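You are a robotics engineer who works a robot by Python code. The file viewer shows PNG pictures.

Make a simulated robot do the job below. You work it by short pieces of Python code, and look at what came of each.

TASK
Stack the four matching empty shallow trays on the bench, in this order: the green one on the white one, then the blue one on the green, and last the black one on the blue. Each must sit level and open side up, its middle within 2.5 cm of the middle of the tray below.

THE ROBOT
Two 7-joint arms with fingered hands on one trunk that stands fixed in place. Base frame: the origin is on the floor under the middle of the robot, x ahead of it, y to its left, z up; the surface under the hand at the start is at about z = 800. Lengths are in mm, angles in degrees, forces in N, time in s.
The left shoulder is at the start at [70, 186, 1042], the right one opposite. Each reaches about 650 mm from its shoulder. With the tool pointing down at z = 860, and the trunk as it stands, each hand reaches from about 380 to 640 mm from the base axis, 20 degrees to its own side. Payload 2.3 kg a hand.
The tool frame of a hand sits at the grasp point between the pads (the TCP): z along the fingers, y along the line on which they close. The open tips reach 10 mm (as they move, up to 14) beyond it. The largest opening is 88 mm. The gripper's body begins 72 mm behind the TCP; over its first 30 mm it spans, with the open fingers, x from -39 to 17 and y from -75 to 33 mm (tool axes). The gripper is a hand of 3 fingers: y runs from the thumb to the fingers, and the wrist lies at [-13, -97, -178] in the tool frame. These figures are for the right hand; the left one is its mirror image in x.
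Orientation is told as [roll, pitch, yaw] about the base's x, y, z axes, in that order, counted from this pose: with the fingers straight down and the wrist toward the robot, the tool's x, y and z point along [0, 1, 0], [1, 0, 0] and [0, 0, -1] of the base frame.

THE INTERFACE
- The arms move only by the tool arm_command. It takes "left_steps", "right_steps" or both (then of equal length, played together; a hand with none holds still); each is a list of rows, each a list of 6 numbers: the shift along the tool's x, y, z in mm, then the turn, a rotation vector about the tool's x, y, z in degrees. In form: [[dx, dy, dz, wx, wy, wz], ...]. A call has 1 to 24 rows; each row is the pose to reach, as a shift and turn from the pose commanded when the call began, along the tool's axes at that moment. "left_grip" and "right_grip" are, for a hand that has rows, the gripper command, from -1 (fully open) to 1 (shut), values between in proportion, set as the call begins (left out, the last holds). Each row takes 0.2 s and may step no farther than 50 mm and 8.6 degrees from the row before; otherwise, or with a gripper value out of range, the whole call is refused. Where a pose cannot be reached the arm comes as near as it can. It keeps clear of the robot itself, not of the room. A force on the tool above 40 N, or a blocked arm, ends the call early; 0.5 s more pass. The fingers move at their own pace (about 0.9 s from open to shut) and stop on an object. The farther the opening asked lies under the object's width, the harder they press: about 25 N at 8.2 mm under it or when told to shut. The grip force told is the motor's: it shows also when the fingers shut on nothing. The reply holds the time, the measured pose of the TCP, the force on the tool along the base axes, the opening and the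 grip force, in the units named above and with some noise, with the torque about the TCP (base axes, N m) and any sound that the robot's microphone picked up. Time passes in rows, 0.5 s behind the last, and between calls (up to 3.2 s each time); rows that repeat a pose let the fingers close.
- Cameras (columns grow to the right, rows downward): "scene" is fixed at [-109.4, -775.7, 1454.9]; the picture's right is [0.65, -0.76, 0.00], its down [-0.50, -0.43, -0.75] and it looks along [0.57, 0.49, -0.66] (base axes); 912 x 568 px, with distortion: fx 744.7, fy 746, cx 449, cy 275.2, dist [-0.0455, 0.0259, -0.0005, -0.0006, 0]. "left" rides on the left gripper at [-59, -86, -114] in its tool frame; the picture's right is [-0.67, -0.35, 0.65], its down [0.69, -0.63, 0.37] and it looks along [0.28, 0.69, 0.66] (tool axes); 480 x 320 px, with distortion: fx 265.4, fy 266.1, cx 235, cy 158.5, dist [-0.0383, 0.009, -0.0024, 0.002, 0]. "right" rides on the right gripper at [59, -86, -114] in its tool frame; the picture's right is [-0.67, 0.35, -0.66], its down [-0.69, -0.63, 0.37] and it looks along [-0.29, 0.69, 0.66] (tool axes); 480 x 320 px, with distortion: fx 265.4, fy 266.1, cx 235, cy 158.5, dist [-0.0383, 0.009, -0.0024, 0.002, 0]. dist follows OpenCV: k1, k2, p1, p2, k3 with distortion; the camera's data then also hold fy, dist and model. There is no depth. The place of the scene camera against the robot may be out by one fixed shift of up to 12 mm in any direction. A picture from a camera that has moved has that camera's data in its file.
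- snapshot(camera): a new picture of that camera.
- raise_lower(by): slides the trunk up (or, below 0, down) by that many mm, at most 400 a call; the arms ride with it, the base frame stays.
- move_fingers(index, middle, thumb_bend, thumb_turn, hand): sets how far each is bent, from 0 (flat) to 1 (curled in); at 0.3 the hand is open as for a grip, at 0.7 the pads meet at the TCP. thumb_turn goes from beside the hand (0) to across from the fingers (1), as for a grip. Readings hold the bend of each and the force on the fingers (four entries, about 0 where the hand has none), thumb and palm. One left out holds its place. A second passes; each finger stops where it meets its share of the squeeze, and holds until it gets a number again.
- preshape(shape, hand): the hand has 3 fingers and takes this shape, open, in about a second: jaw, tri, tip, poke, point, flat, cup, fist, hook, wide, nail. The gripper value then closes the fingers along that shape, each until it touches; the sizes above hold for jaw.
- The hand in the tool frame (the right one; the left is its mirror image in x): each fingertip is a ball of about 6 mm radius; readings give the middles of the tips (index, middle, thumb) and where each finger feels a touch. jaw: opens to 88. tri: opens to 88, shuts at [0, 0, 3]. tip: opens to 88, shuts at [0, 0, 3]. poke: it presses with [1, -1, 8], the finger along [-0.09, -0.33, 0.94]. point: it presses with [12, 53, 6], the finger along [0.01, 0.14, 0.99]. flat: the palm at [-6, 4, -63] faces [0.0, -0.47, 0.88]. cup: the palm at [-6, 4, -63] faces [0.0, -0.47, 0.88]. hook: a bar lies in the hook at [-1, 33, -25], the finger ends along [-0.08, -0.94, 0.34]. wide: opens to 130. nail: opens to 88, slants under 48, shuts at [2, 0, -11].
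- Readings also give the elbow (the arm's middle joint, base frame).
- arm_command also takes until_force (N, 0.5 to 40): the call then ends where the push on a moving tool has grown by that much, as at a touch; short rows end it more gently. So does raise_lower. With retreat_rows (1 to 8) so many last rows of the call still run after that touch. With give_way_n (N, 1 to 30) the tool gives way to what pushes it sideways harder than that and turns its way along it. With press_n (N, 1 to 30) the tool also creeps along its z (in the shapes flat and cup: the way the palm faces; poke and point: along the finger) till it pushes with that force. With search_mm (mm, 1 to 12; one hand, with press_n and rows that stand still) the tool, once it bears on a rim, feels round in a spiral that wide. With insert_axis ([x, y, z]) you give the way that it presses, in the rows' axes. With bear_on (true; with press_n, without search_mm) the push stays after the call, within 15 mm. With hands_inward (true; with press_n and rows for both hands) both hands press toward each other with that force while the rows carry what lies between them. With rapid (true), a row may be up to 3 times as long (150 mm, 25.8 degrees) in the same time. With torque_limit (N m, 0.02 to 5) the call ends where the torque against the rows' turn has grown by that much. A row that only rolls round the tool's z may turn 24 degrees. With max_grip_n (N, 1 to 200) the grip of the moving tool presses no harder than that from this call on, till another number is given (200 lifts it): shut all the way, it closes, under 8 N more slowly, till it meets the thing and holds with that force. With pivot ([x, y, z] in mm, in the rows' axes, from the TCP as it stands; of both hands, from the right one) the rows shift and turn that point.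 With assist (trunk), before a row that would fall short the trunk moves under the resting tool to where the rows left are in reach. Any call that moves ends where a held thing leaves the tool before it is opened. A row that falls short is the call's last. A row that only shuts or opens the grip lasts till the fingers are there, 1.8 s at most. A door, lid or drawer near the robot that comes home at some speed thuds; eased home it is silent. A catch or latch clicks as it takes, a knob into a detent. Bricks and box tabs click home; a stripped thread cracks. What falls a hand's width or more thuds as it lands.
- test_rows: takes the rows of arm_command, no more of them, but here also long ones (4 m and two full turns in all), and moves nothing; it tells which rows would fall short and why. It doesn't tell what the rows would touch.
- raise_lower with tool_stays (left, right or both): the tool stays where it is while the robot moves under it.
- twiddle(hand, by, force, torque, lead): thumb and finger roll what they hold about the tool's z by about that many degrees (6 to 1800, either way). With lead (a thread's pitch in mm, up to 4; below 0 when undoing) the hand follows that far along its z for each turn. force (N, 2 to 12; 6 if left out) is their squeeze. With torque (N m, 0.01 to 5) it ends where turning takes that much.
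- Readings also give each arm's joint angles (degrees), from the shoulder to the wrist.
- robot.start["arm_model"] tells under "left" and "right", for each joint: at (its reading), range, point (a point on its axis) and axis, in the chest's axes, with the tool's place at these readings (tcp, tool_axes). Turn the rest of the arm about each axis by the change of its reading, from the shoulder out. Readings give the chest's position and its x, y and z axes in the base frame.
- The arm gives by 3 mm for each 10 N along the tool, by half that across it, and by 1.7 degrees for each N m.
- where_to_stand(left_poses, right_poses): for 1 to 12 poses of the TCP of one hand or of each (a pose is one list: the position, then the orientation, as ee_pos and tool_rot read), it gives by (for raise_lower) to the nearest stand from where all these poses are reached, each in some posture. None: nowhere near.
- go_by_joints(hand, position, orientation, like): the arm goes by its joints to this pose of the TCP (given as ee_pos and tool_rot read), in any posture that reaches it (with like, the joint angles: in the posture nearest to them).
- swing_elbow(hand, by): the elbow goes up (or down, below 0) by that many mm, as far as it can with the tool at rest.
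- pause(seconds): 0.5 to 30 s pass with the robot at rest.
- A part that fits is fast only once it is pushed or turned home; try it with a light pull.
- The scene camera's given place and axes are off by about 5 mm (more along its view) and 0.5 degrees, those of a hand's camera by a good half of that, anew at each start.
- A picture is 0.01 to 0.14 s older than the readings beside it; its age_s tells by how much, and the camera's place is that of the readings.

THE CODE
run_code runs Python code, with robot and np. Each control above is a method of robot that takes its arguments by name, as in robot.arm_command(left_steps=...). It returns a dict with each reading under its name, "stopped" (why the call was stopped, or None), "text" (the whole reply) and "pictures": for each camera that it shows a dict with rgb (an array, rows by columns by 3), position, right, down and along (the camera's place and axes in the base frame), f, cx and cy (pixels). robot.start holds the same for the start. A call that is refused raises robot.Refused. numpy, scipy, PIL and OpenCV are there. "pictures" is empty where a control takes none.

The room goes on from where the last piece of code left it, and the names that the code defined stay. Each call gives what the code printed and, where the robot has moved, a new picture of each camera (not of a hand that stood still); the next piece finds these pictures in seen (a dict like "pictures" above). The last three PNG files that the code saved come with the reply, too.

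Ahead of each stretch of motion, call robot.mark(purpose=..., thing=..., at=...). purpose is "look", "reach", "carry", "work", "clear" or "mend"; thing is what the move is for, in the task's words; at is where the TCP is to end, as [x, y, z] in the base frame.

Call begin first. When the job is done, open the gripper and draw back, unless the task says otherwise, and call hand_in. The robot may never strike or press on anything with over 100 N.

Request:
begin()

```text
The code runs in /workdir/runs/start0.
time: 0.0
left_ee_pos: [322.8, -58.0, 1021.1]
left_tool_rot: [0.0, 0.1, 0.1]
left_wrist_force: [-0.4, -0.6, 0.4]
left_torque: [0.02, 0.0, -0.02]
left_finger_gap: 87.5
left_gripper_force: 0.1
left_shape: jaw
left_bend: [0.3, 0.3, 0.3, 0.97]
left_finger forces: [0.0, 0.0, 0.0, 0.0, 0.0, 0.0]
left_fingertips: [[-4.9, 48.5, 1.6], [9.5, 49.9, 3.4], [0.4, -49.9, 1.0]]
left_joint angles: [139.4, 1.4, 86.6, 100.4, 101.5, 84.8, -81.9]
left_elbow: [221.7, 166.8, 1215.2]
right_ee_pos: [291.7, -367.6, 1073.8]
right_tool_rot: [0.1, 0.0, -0.1]
right_wrist_force: [-0.7, -1.0, -0.9]
right_torque: [0.03, 0.02, 0.0]
right_finger_gap: 87.5
right_gripper_force: 0.2
right_shape: jaw
right_bend: [0.3, 0.3, 0.3, 0.97]
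right_finger forces: [0.0, 0.1, 0.0, 0.1, 0.1, 0.0]
right_fingertips: [[4.9, 48.5, 1.9], [-8.8, 49.5, 3.3], [-0.1, -49.6, 1.9]]
right_joint angles: [156.3, -10.5, -83.7, 103.3, -117.9, 83.2, 90.5]
right_elbow: [165.4, -169.7, 1249.0]
trunk travel left (down, up): [-600.0, 240.0]
chest position: [2.9, -3.2, 1043.2]
chest axes: [[1.0, 0.0, -0.0033], [0.0, 1.0, 0.0021], [0.0033, -0.0021, 1.0]]
at 0 s; pictures: scene, right, left
```

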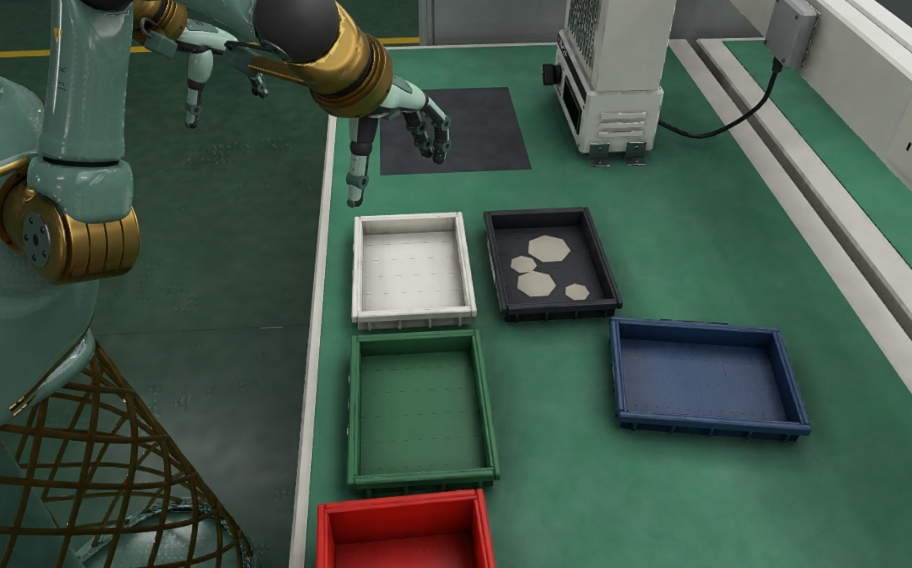

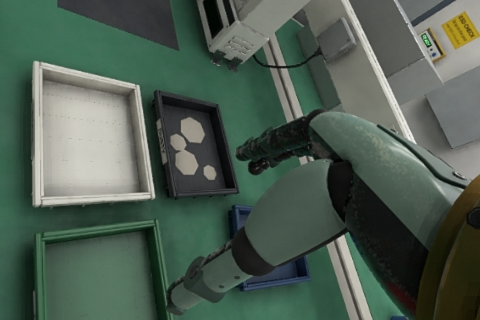

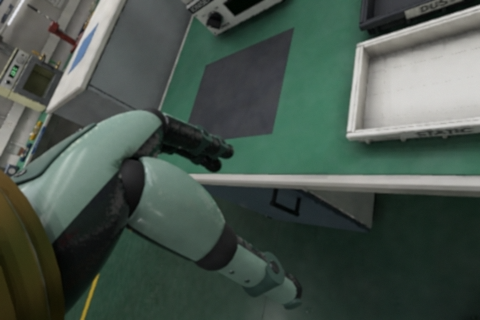

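```python
import numpy as np, cv2, os
from PIL import Image
S=robot.start
print(S.keys())
for k,p in S['pictures'].items():
    print(k,{a:(b if a!='rgb' else b.shape) for a,b in p.items()})
print(S['arm_model'])
im=Image.fromarray(S['pictures']['scene']['rgb'])
im.save('scene0.png')
im.crop((330,190,650,345)).resize((1600,775),Image.LANCZOS).save('a.png')
im.crop((300,310,560,568)).resize((1040,1032),Image.LANCZOS).save('b.png')
im.crop((590,300,830,460)).resize((1440,960),Image.LANCZOS).save('c.png')
print(os.getcwd())
```

```text
dict_keys(['stopped', 'text', 'time', 'left_ee_pos', 'left_tool_rot', 'left_wrist_force', 'left_torque', 'left_finger_gap', 'left_gripper_force', 'left_shape', 'left_bend', 'left_finger forces', 'left_fingertips', 'left_joint angles', 'left_elbow', 'right_ee_pos', 'right_tool_rot', 'right_wrist_force', 'right_torque', 'right_finger_gap', 'right_gripper_force', 'right_shape', 'right_bend', 'right_finger forces', 'right_fingertips', 'right_joint angles', 'right_elbow', 'trunk travel left (down, up)', 'chest position', 'chest axes', 'pictures', 'arm_model'])
scene {'position': array([-109.4, -775.7, 1454.9]), 'right': array([ 0.6511, -0.759 ,  0.    ]), 'down': array([-0.5012, -0.43  , -0.751 ]), 'along': array([ 0.57  ,  0.489 , -0.6604]), 'f': 744.7, 'cx': 449.0, 'cy': 275.2, 'fy': 746.0, 'dist': array([-0.0455,  0.0259, -0.0005, -0.0006,  0.    ]), 'model': 'radial', 'age_s': 0.078, 'rgb': (568, 912, 3)}
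right {'position': array([ 205.2, -309.5, 1186.8]), 'right': array([ 0.3505, -0.6697,  0.6546]), 'down': array([-0.6293, -0.6861, -0.365 ]), 'along': array([ 0.6936, -0.2841, -0.662 ]), 'f': 265.4, 'cx': 235.0, 'cy': 158.5, 'fy': 266.1, 'dist': array([-0.0383,  0.009 , -0.0024,  0.002 ,  0.    ]), 'model': 'radial', 'age_s': 0.09, 'rgb': (320, 480, 3)}
left {'position': array([ 238.9, -117.6, 1135. ]), 'right': array([-0.3504, -0.6688, -0.6557]), 'down': array([-0.6285,  0.6869, -0.3648]), 'along': array([ 0.6945,  0.2843, -0.661 ]), 'f': 265.4, 'cx': 235.0, 'cy': 158.5, 'fy': 266.1, 'dist': array([-0.0383,  0.009 , -0.0024,  0.002 ,  0.    ]), 'model': 'radial', 'age_s': 0.088, 'rgb': (320, 480, 3)}
{'left': {'at': [139.38, 1.45, 86.62, 100.41, 101.52, 84.81, -81.88], 'range': [[-66.0, 170.0], [-23.0, 147.0], [-147.0, 147.0], [2.0, 144.0], [-164.0, 164.0], [-115.0, 115.0], [-172.0, 172.0]], 'point': [[66.6, 134.4, -0.3], [66.6, 188.1, -0.5], [111.1, 189.9, 51.8], [216.3, 171.2, 173.3], [227.4, 101.0, 180.0], [219.2, -40.6, 157.9], [252.6, -40.8, 114.1]], 'axis': [[0.0, -1.0, 0.0021], [-0.7612, 0.0013, 0.6485], [-0.6483, -0.0268, -0.7609], [0.7589, 0.0576, -0.6487], [0.0569, 0.9864, 0.1542], [0.7872, -0.1393, 0.6008], [-0.6064, 0.0024, 0.7952]], 'slides': [False, False, False, False, False, False, False], 'tcp': [317.1, -53.9, -19.4], 'tool_axes': [[-0.0001, 1.0, -0.0031], [1.0, 0.0001, 0.0058], [0.0058, -0.0031, -1.0]]}, 'right': {'at': [156.27, -10.47, -83.65, 103.28, -117.86, 83.16, 90.46], 'range': [[-66.0, 170.0], [-23.0, 147.0], [-147.0, 147.0], [2.0, 144.0], [-164.0, 164.0], [-115.0, 115.0], [-172.0, 172.0]], 'point': [[66.6, -130.1, 0.2], [66.6, -183.8, 0.3], [93.5, -171.2, 62.2], [160.4, -164.3, 209.3], [175.4, -232.4, 224.3], [186.7, -375.1, 211.9], [220.1, -375.2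, 168.1]], 'axis': [[0.0, -1.0, 0.0021], [0.9168, -0.0008, -0.3994], [0.3928, 0.1836, 0.9011], [0.9031, 0.1078, -0.4156], [0.0786, -0.9931, -0.0868], [0.7952, 0.01, 0.6063], [0.6063, -0.0025, -0.7952]], 'slides': [False, False, False, False, False, False, False], 'tcp': [284.6, -362.9, 34.5], 'tool_axes': [[0.0, 1.0, -0.0031], [1.0, 0.0, 0.0056], [0.0056, -0.0031, -1.0]]}}
/workdir/runs/start0
at 0 s; pictures: a.png, b.png, c.png
```

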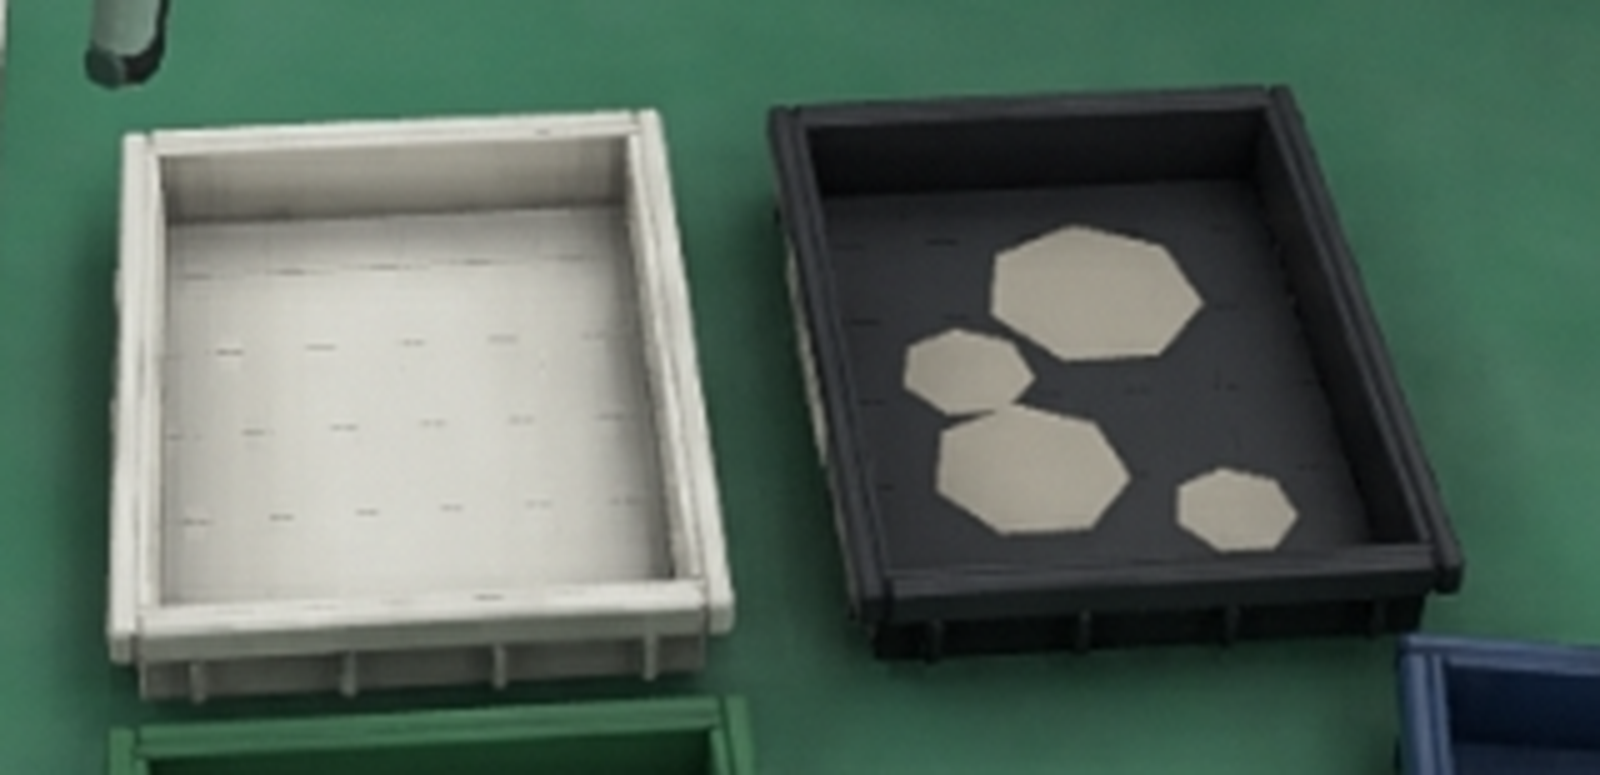

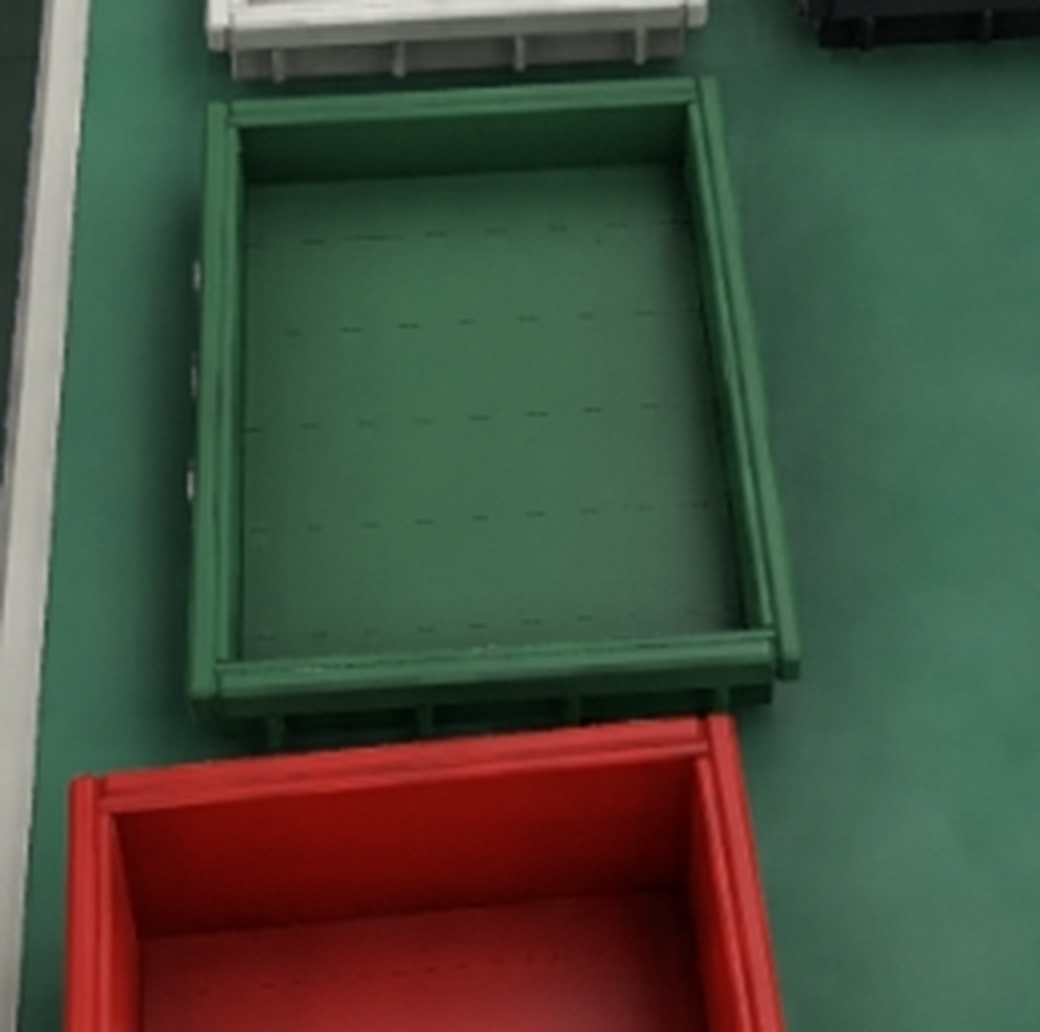

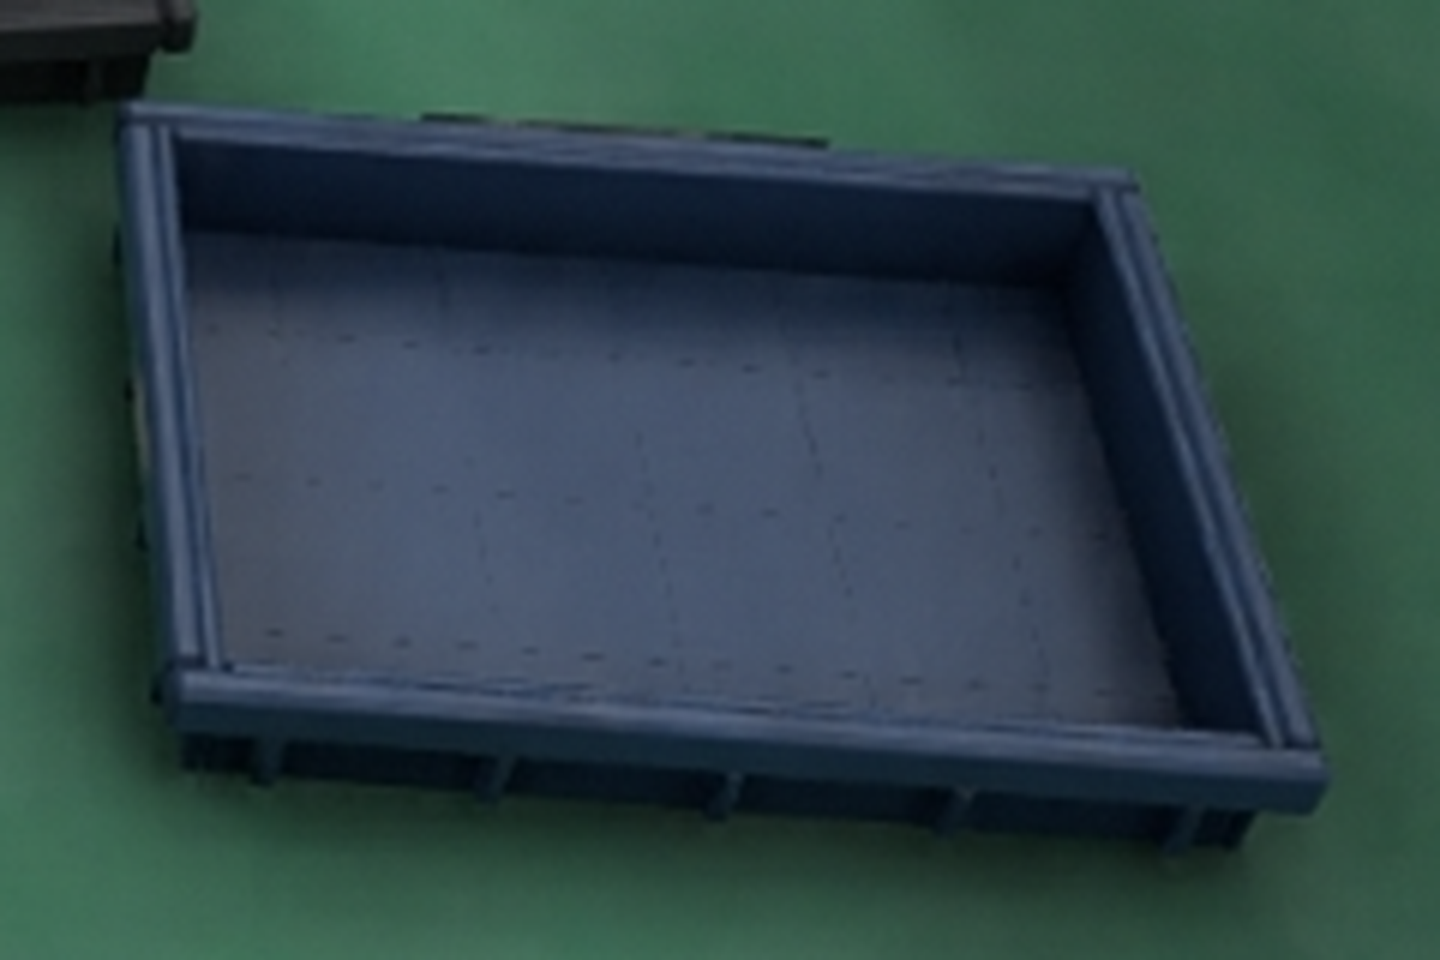

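```python
def Kd(c):
    return np.array([[c['f'],0,c['cx']],[0,c['fy'],c['cy']],[0,0,1.]]),np.array(c['dist'],float)
def Rc(c):
    R=np.array([c['right'],c['down'],c['along']],float)
    u,s,vt=np.linalg.svd(R); return u@vt
def ray(c,uv):
    K,d=Kd(c)
    n=cv2.undistortPoints(np.array(uv,float).reshape(-1,1,2),K,d).reshape(-1,2)
    v=np.c_[n,np.ones(len(n))]@Rc(c)
    return v/np.linalg.norm(v,axis=1)[:,None]
def onz(c,uv,z):
    v=ray(c,uv);p=np.array(c['position'])
    return p+v*((z-p[2])/v[:,2])[:,None]
def proj(c,P):
    K,d=Kd(c)
    Q=(np.array(P,float).reshape(-1,3)-c['position'])@Rc(c).T
    return cv2.projectPoints(Q,np.zeros(3),np.zeros(3),K,d)[0].reshape(-1,2)
def tri(obs):
    A=np.zeros((3,3));b=np.zeros(3)
    for c,uv in obs:
        v=ray(c,uv)[0];M=np.eye(3)-np.outer(v,v);A+=M;b+=M@c['position']
    P=np.linalg.solve(A,b)
    return P,[np.round(proj(c,P)[0]-uv,1) for c,uv in obs]
def crop(c,box,s,name,gain=1.0,gamma=1.0):
    a=c['rgb'].astype(float)/255
    a=np.clip(a*gain,0,1)**gamma
    im=Image.fromarray((a*255).astype(np.uint8)).crop(box)
    im=im.resize((im.width*s,im.height*s),Image.BICUBIC)
    im.save(name);return im
P0=S['pictures']
crop(P0['right'],(20,50,260,230),6,'a.png',gamma=0.8)
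crop(P0['left'],(330,0,480,160),7,'b.png',gamma=0.8)
crop(P0['right'],(20,190,330,320),5,'c.png',gamma=0.7)
```

```text
at 0 s; pictures: a.png, b.png, c.png
```

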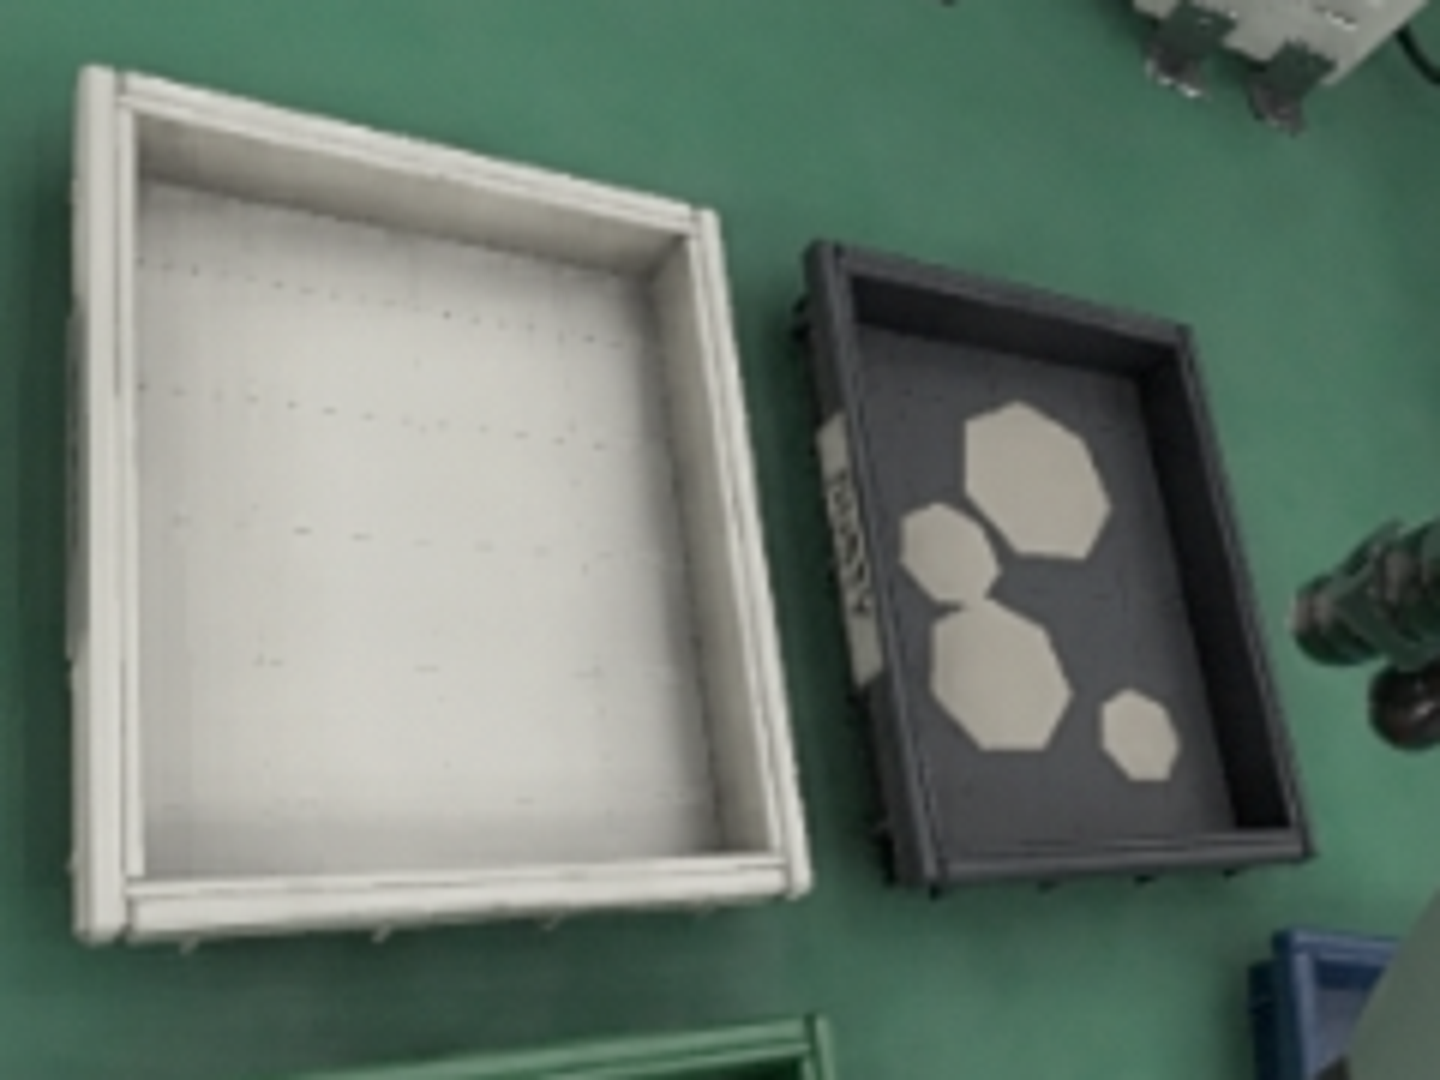

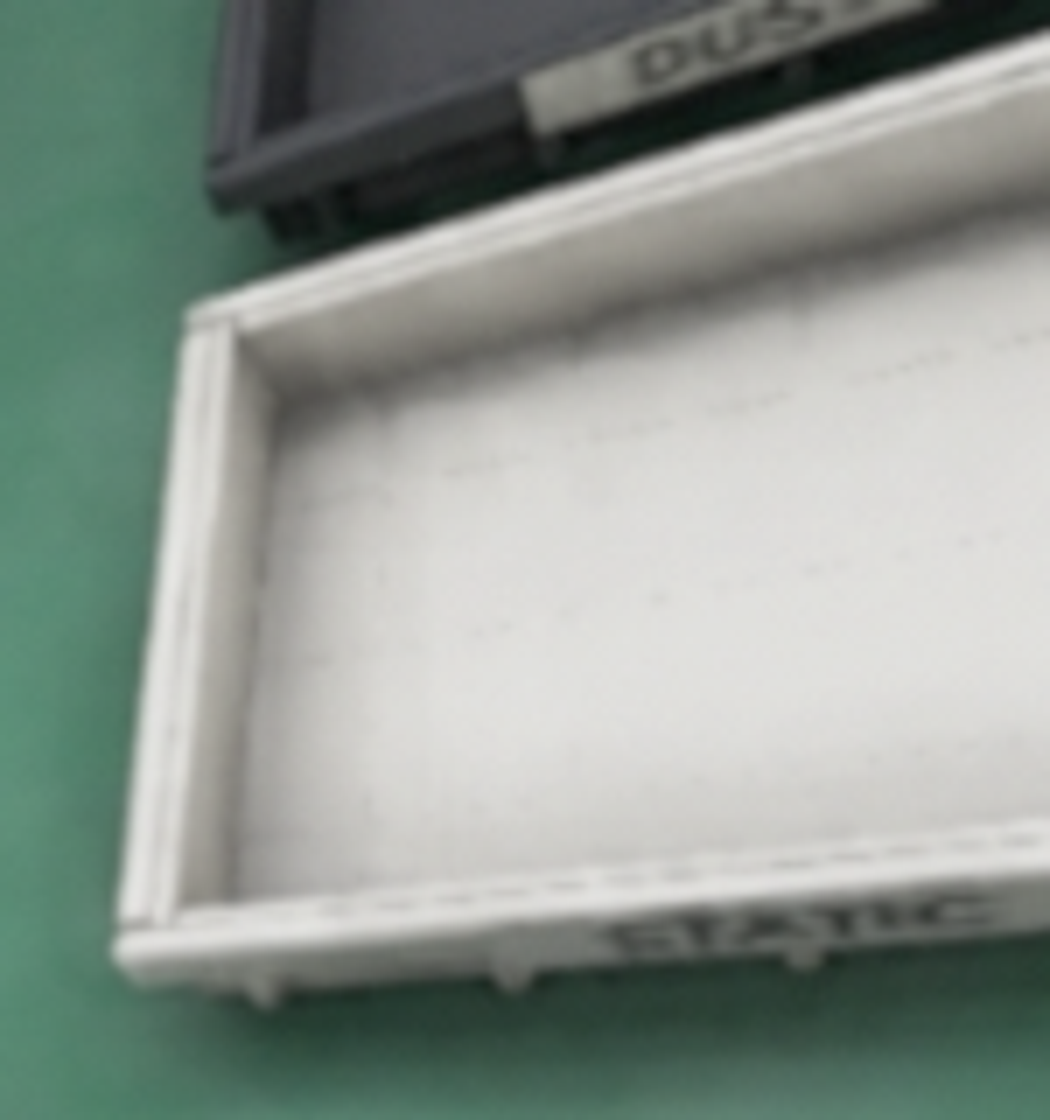

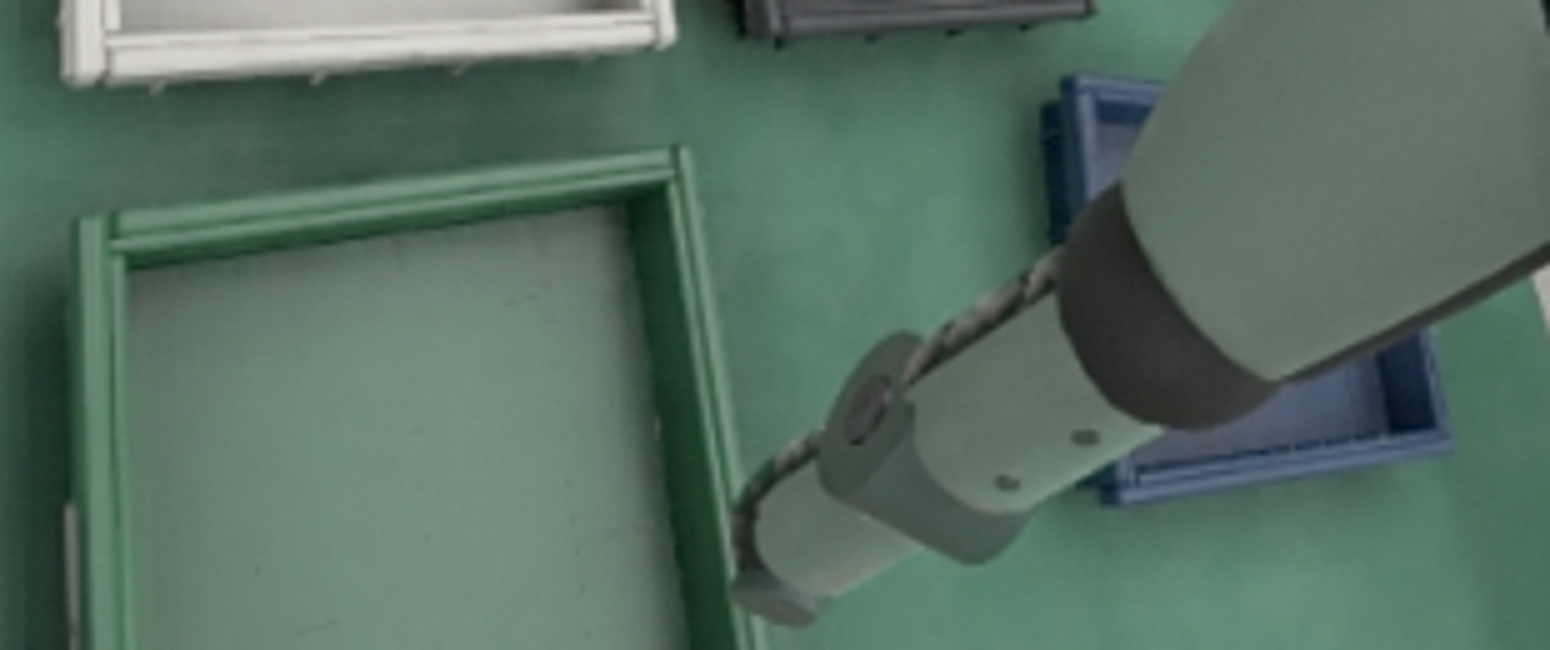

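```python
def px(off,s,x,y): return np.array([off[0]+x/s-0.5,off[1]+y/s-0.5])
sc,rc,lc=P0['scene'],P0['right'],P0['left']
SP={'white':[px((330,190),5,*p) for p in [(126,133),(656,110),(733,598),(108,630)]],
'black':[px((330,190),5,*p) for p in [(771,108),(1291,86),(1463,560),(860,590)]],
'green':[px((300,310),4,*p) for p in [(209,103),(716,77),(799,660),(190,693)]],
'blue':[px((590,300),6,*p) for p in [(120,102),(1136,172),(1328,765),(168,685)]]}
RP={'white':[px((20,50),6,*p) for p in [(80,66),(716,212),(810,885),(80,937)]],
'black':[px((20,50),6,*p) for p in [(812,240),(1190,325),(1314,850),(915,880)]],
'green':[px((20,190),5,78,218),px((20,190),5,690,147),None,None],
'blue':[px((20,190),5,1064,75),None,px((20,190),5,1450,445),px((20,190),5,1110,503)]}
LP={'white':[px((330,0),7,113,945),px((330,0),7,190,308),None,None],'black':[px((330,0),7,205,180),None,None,None]}
np.set_printoptions(suppress=True,precision=1,linewidth=160)
for k in SP:
    for i in range(4):
        if RP[k][i] is not None:
            print(k,i,'SR',*tri([(sc,SP[k][i]),(rc,RP[k][i])]))
        if k in LP and LP[k][i] is not None:
            print(k,i,'LR',*tri([(lc,LP[k][i]),(rc,RP[k][i])]))
            print(k,i,'LS',*tri([(lc,LP[k][i]),(sc,SP[k][i])]))
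for z in (835,845):
  for k in SP:
    Q=onz(sc,SP[k],z);print(z,k,Q[:,:2].tolist().__repr__()[:0],Q[:,:2].ravel(),[round(np.linalg.norm(Q[i]-Q[(i+1)%4]),1) for i in range(4)],Q.mean(0))
```

```text
white 0 SR [ 425.2 -144.7  842.7] [array([-1.4,  0.9]), array([ 1.9, -0.4])]
white 0 LR [ 436.1 -137.1  831.3] [array([3.2, 2.8]), array([ 2.9, -2.7])]
white 0 LS [ 437.  -136.3  835.4] [array([1. , 1.4]), array([ 1. , -1.2])]
white 1 SR [ 534.6 -242.7  835. ] [array([-1.1,  1.5]), array([ 1.3, -0.9])]
white 1 LR [ 542.  -240.6  827.9] [array([1.8, 1.4]), array([ 1.2, -1.4])]
white 1 LS [ 541.4 -239.2  832.5] [array([0.1, 0.1]), array([ 0.1, -0.2])]
white 2 SR [ 399.3 -379.9  832.6] [array([-1.5,  1.3]), array([ 1.4, -0.9])]
white 3 SR [ 291.5 -278.   838.5] [array([-0.9,  0.3]), array([ 1.3, -0.4])]
black 0 SR [ 558.8 -263.9  831.2] [array([-1.4,  2.2]), array([ 1.6, -1.3])]
black 0 LR [ 560.1 -262.9  831.1] [array([2.5, 1.8]), array([ 1.6, -2. ])]
black 0 LS [ 563.8 -262.9  832.7] [array([0.4, 0.4]), array([ 0.3, -0.5])]
black 1 SR [ 668.7 -366.6  826.8] [array([-1. ,  2.2]), array([ 1.1, -1.1])]
black 2 SR [ 529.1 -505.2  827.4] [array([-1.5,  2.2]), array([ 1.3, -1.1])]
black 3 SR [ 420.9 -401.2  831.9] [array([-1.8,  1.8]), array([ 1.7, -1.1])]
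green 0 SR [ 271.8 -299.8  835.5] [array([-0.6,  0.2]), array([ 0.8, -0.3])]
green 1 SR [ 376.  -402.6  832.2] [array([-1.4,  1.2]), array([ 1.3, -0.8])]
blue 0 SR [ 496.6 -506.7  826.2] [array([-2. ,  2.7]), array([ 1.7, -1.4])]
blue 2 SR [ 493.1 -754.5  825.9] [array([-1.9,  2.7]), array([ 1.2, -1.1])]
blue 3 SR [ 376.  -590.4  827.9] [array([-2.1,  2.1]), array([ 1.5, -1.2])]
835 white  [ 434.5 -136.8  538.4 -241.5  400.2 -381.4  294.9 -275.5] [np.float64(147.5), np.float64(196.6), np.float64(149.2), np.float64(196.8)] [ 417.  -258.8  835. ]
835 black  [ 560.  -265.3  663.9 -370.1  525.9 -507.8  422.2 -402.8] [np.float64(147.6), np.float64(195.0), np.float64(147.6), np.float64(194.7)] [ 543.  -386.5  835. ]
835 green  [ 272.8 -299.7  376.4 -404.3  235.7 -543.9  133.1 -438.6] [np.float64(147.2), np.float64(198.3), np.float64(147.0), np.float64(197.1)] [ 254.5 -421.6  835. ]
835 blue  [ 493.5 -509.9  606.7 -672.5  489.1 -755.1  374.3 -592.7] [np.float64(198.2), np.float64(143.7), np.float64(198.9), np.float64(145.2)] [ 490.9 -632.5  835. ]
845 white  [ 425.8 -147.1  527.9 -250.2  392.  -387.7  288.4 -283.6] [np.float64(145.1), np.float64(193.4), np.float64(146.8), np.float64(193.6)] [ 408.5 -267.2  845. ]
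845 black  [ 549.2 -273.6  651.5 -376.7  515.7 -512.2  413.6 -408.8] [np.float64(145.2), np.float64(191.8), np.float64(145.3), np.float64(191.5)] [ 532.5 -392.8  845. ]
845 green  [ 266.7 -307.4  368.6 -410.2  230.1 -547.7  129.2 -444.1] [np.float64(144.8), np.float64(195.1), np.float64(144.6), np.float64(193.9)] [ 248.6 -427.3  845. ]
845 blue  [ 483.8 -514.1  595.1 -674.2  479.4 -755.4  366.5 -595.6] [np.float64(195.0), np.float64(141.4), np.float64(195.7), np.float64(142.8)] [ 481.2 -634.8  845. ]
at 0 s; pictures: none, as the robot has not moved
```

```python
def snap(cam,n=4):
    rs=[robot.snapshot(camera=cam) for i in range(n)]
    c=dict(rs[-1]['pictures'][cam]); c['rgb']=np.mean([r['pictures'][cam]['rgb'].astype(float) for r in rs],0)
    for k in ('position','right','down','along'): c[k]=np.mean([r['pictures'][cam][k] for r in rs],0)
    return c
sc=snap('scene');rc=snap('right');lc=snap('left')
print(sc['position'],rc['position'],lc['position'])
crop(sc,(340,290,490,345),10,'a.png',gamma=0.7)
crop(sc,(330,60,470,215),7,'b.png',gamma=0.7)
crop(sc,(130,10,290,140),7,'c.png',gamma=0.7)
```

```text
[-109.4 -775.7 1454.9] [ 205.2 -309.5 1186.8] [ 238.9 -117.6 1135. ]
at 0 s; pictures: a.png, b.png, c.png
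```

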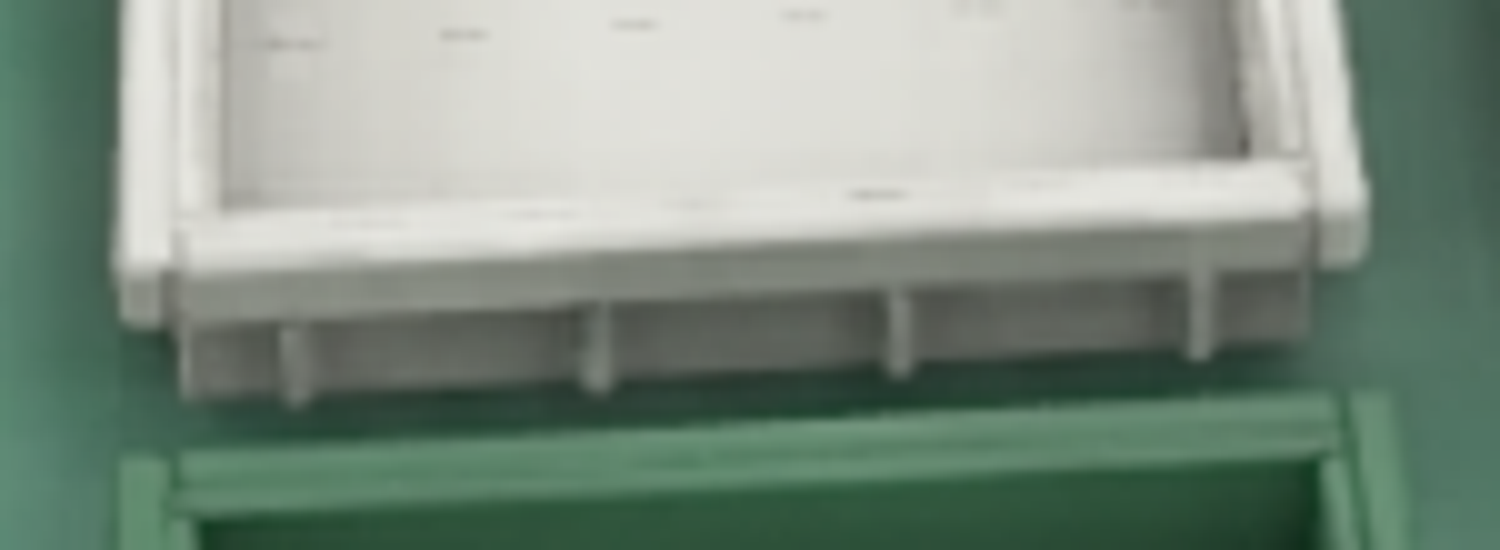

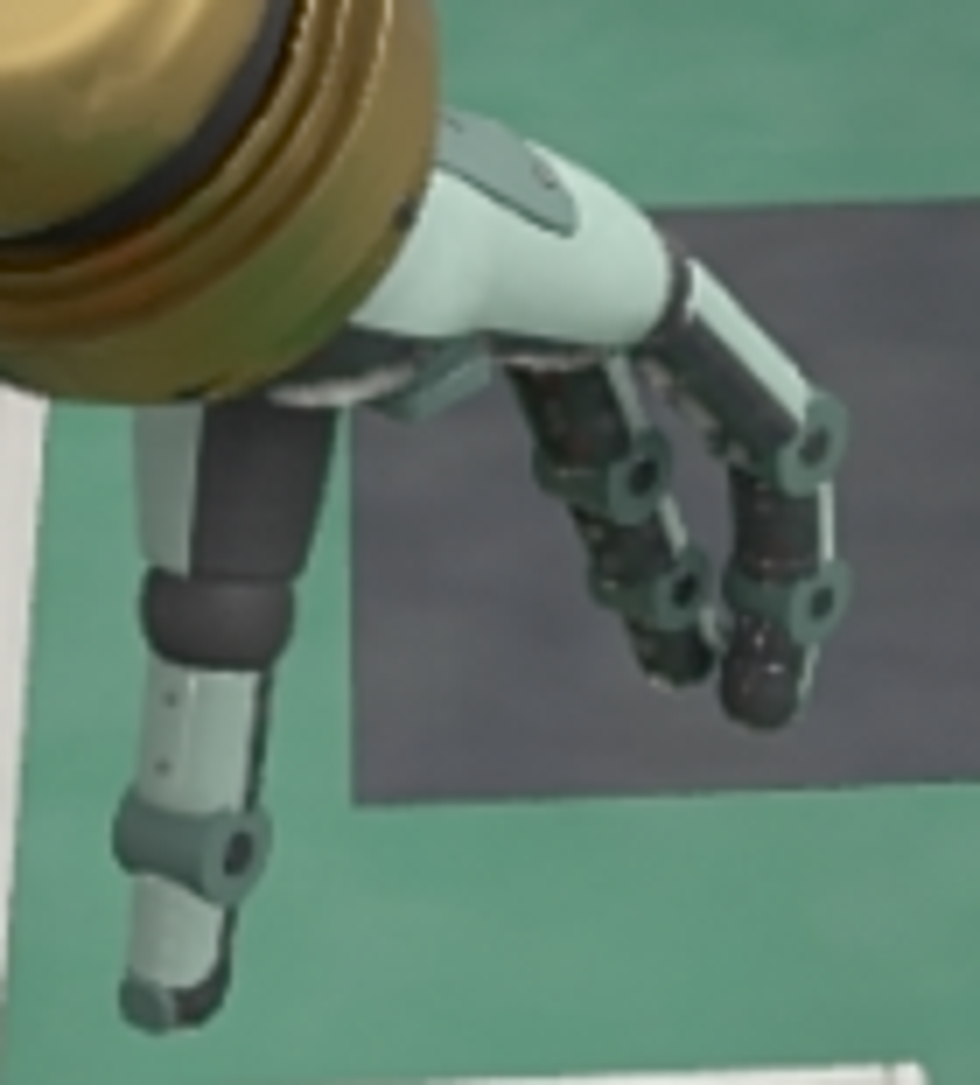

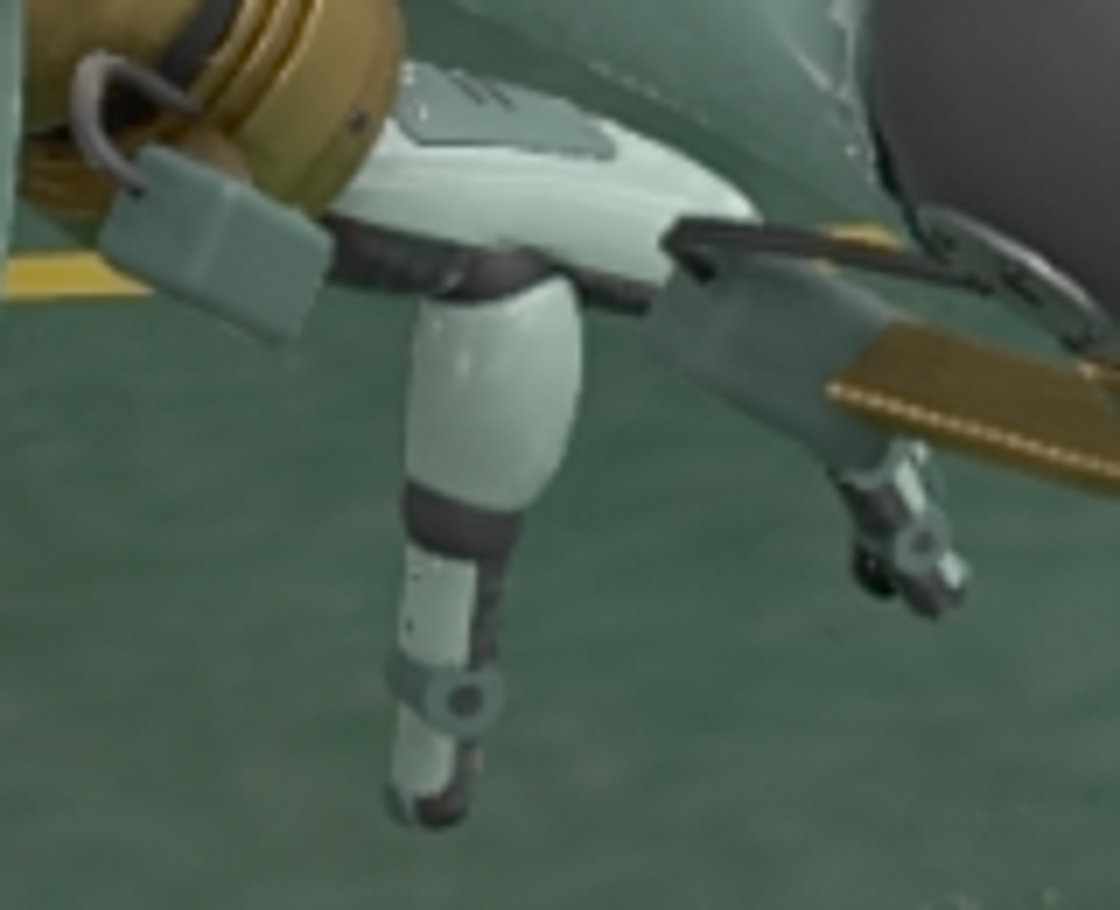

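```python
from scipy.spatial.transform import Rotation as Ro
from scipy.optimize import least_squares
B0=np.array([[0,1,0],[1,0,0],[0,0,-1.]]).T
def Rrpy(rpy): return Ro.from_euler('xyz',rpy,degrees=True).as_matrix()@B0
def rpyR(R): return Ro.from_matrix(R@B0.T).as_euler('xyz',degrees=True)
def tips(r,h): return np.array(r[h+'_ee_pos'])+np.array(r[h+'_fingertips'])@Rrpy(r[h+'_tool_rot']).T
def adj(c,p):
    c=dict(c);R=Rc(c); R2=Ro.from_rotvec(np.radians(p[3:6])).as_matrix()@R
    c['position']=np.array(c['position'])+R.T@p[:3]; c['right'],c['down'],c['along']=R2; return c
def corners(t,L,W,z):
    x,y,a=t;a=np.radians(a);u=np.array([np.cos(a),np.sin(a)]);v=np.array([-u[1],u[0]])
    return np.array([[*(np.array([x,y])+su*u*L/2+sv*v*W/2),z] for su,sv in [(1,1),(1,-1),(-1,-1),(-1,1)]])
tr,tl=tips(S,'right'),tips(S,'left')
FT=[(tr[2],(354.5,200.2)),(tr[1],(438.4,156.9)),(tr[0],(425.5,151.6)),(tl[2],(190.6,122.4)),(tl[0],(262.4,92.4))]
for P,uv in FT: print(proj(sc,P),uv)
print('right cam tips',proj(rc,tr),'left',proj(lc,tl))
names=['white','green','black','blue']
order={'white':[0,1,2,3],'green':[0,1,2,3],'black':[0,1,2,3],'blue':[3,0,1,2]}
def res(x):
    cs,cr,cl=adj(sc,x[0:6]),adj(rc,x[6:12]),adj(lc,x[12:18]);L,W,z=x[18:21];o=[]
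    for i,k in enumerate(names):
        C=corners(x[21+3*i:24+3*i],L,W,z)[order[k]]
        for j in range(4):
            o+=list((proj(cs,C[j])[0]-SP[k][j])/0.6)
            if RP[k][j] is not None:o+=list((proj(cr,C[j])[0]-RP[k][j])/0.6)
            if k in LP and LP[k][j] is not None:o+=list((proj(cl,C[j])[0]-LP[k][j])/0.7)
    for P,uv in FT:o+=list((proj(cs,P)[0]-uv)/1.5)
    o+=list(x[0:3]/7)+list(x[3:6]/0.4)+list(x[6:9]/2.5)+list(x[9:12]/0.3)+list(x[12:15]/2.5)+list(x[15:18]/0.3)
    return np.array(o)
x0=np.r_[np.zeros(18),197,147,833,417,-259,45,254,-421,45,543,-386,45,491,-632,-55]
f=least_squares(res,x0);X=f.x
np.set_printoptions(precision=2)
print(X[:18].reshape(3,6),X[18:21],X[21:].reshape(4,3),np.sqrt(np.mean(f.fun**2)))
print(np.sqrt(np.diag(np.linalg.inv(f.jac.T@f.jac)))[18:])
```

```text
[[356.8 202.1]] (354.5, 200.2)
[[438.8 160.3]] (438.4, 156.9)
[[427.4 154.4]] (425.5, 151.6)
[[192.9 124.5]] (190.6, 122.4)
[[263.2  95.3]] (262.4, 92.4)
right cam tips [[246.2 149.2]
 [257.8 162.5]
 [183.4 288.5]] left [[224.6 153.6]
 [212.5 167.3]
 [287.5 297.3]]
[[ 1.12  5.32  7.73 -0.29  0.    0.12]
 [ 2.77 -4.16 -1.73 -0.04 -0.27 -0.12]
 [ 0.18  2.26 -1.65  0.13 -0.01  0.17]] [197.72 147.07 830.68] [[ 420.7  -257.34   45.04]
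 [ 258.42 -420.31   44.78]
 [ 547.37 -383.97   44.9 ]
 [ 494.84 -629.71  -54.97]] 0.7745121705412685
[1.35 1.01 2.53 2.04 1.72 0.21 1.44 1.42 0.23 2.78 1.64 0.24 2.62 2.27 0.24]
at 0 s; pictures: none, as the robot has not moved
```

```python
from PIL import ImageDraw
def overlay(c,box,s,name,polys=(),pts=(),gamma=0.75):
    im=crop(c,box,s,name,gamma=gamma);d=ImageDraw.Draw(im)
    T=lambda P:[tuple(q) for q in (proj(c,P)+0.5-np.array(box[:2]))*s]
    for P,col in polys:
        P=np.array(P);Q=np.vstack([np.linspace(P[i],P[(i+1)%len(P)],8) for i in range(len(P))]); d.line(T(Q),fill=col,width=1)
    for P,r,col in pts:
        q=T(P)[0];rr=r*c['f']/((np.array(P)-c['position'])@c['along'])*s
        d.ellipse([q[0]-rr,q[1]-rr,q[0]+rr,q[1]+rr],outline=col)
    im.save(name)
cs,cr,cl=adj(sc,X[0:6]),adj(rc,X[6:12]),adj(lc,X[12:18]);L,W,ZT=X[18:21]
T={k:X[21+3*i:24+3*i].copy() for i,k in enumerate(names)}
def model(t,zt,H=33):
    return [(corners(t,L,W,zt),'red'),(corners(t,L-22,W-22,zt),'yellow'),(corners(t,L-22,W-22,zt-H+4),'cyan'),(corners(t,L-14,W-14,zt-H),'magenta')]
pol=sum([model(T[k],ZT) for k in names],[])
overlay(cs,(335,195,635,345),6,'a.png',pol)
overlay(cr,(20,50,290,320),5,'b.png',pol,[(p,6,'red') for p in tr])
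overlay(cs,(590,300,830,460),6,'c.png',pol)
```

```text
at 0 s; pictures: a.png, b.png, c.png
```

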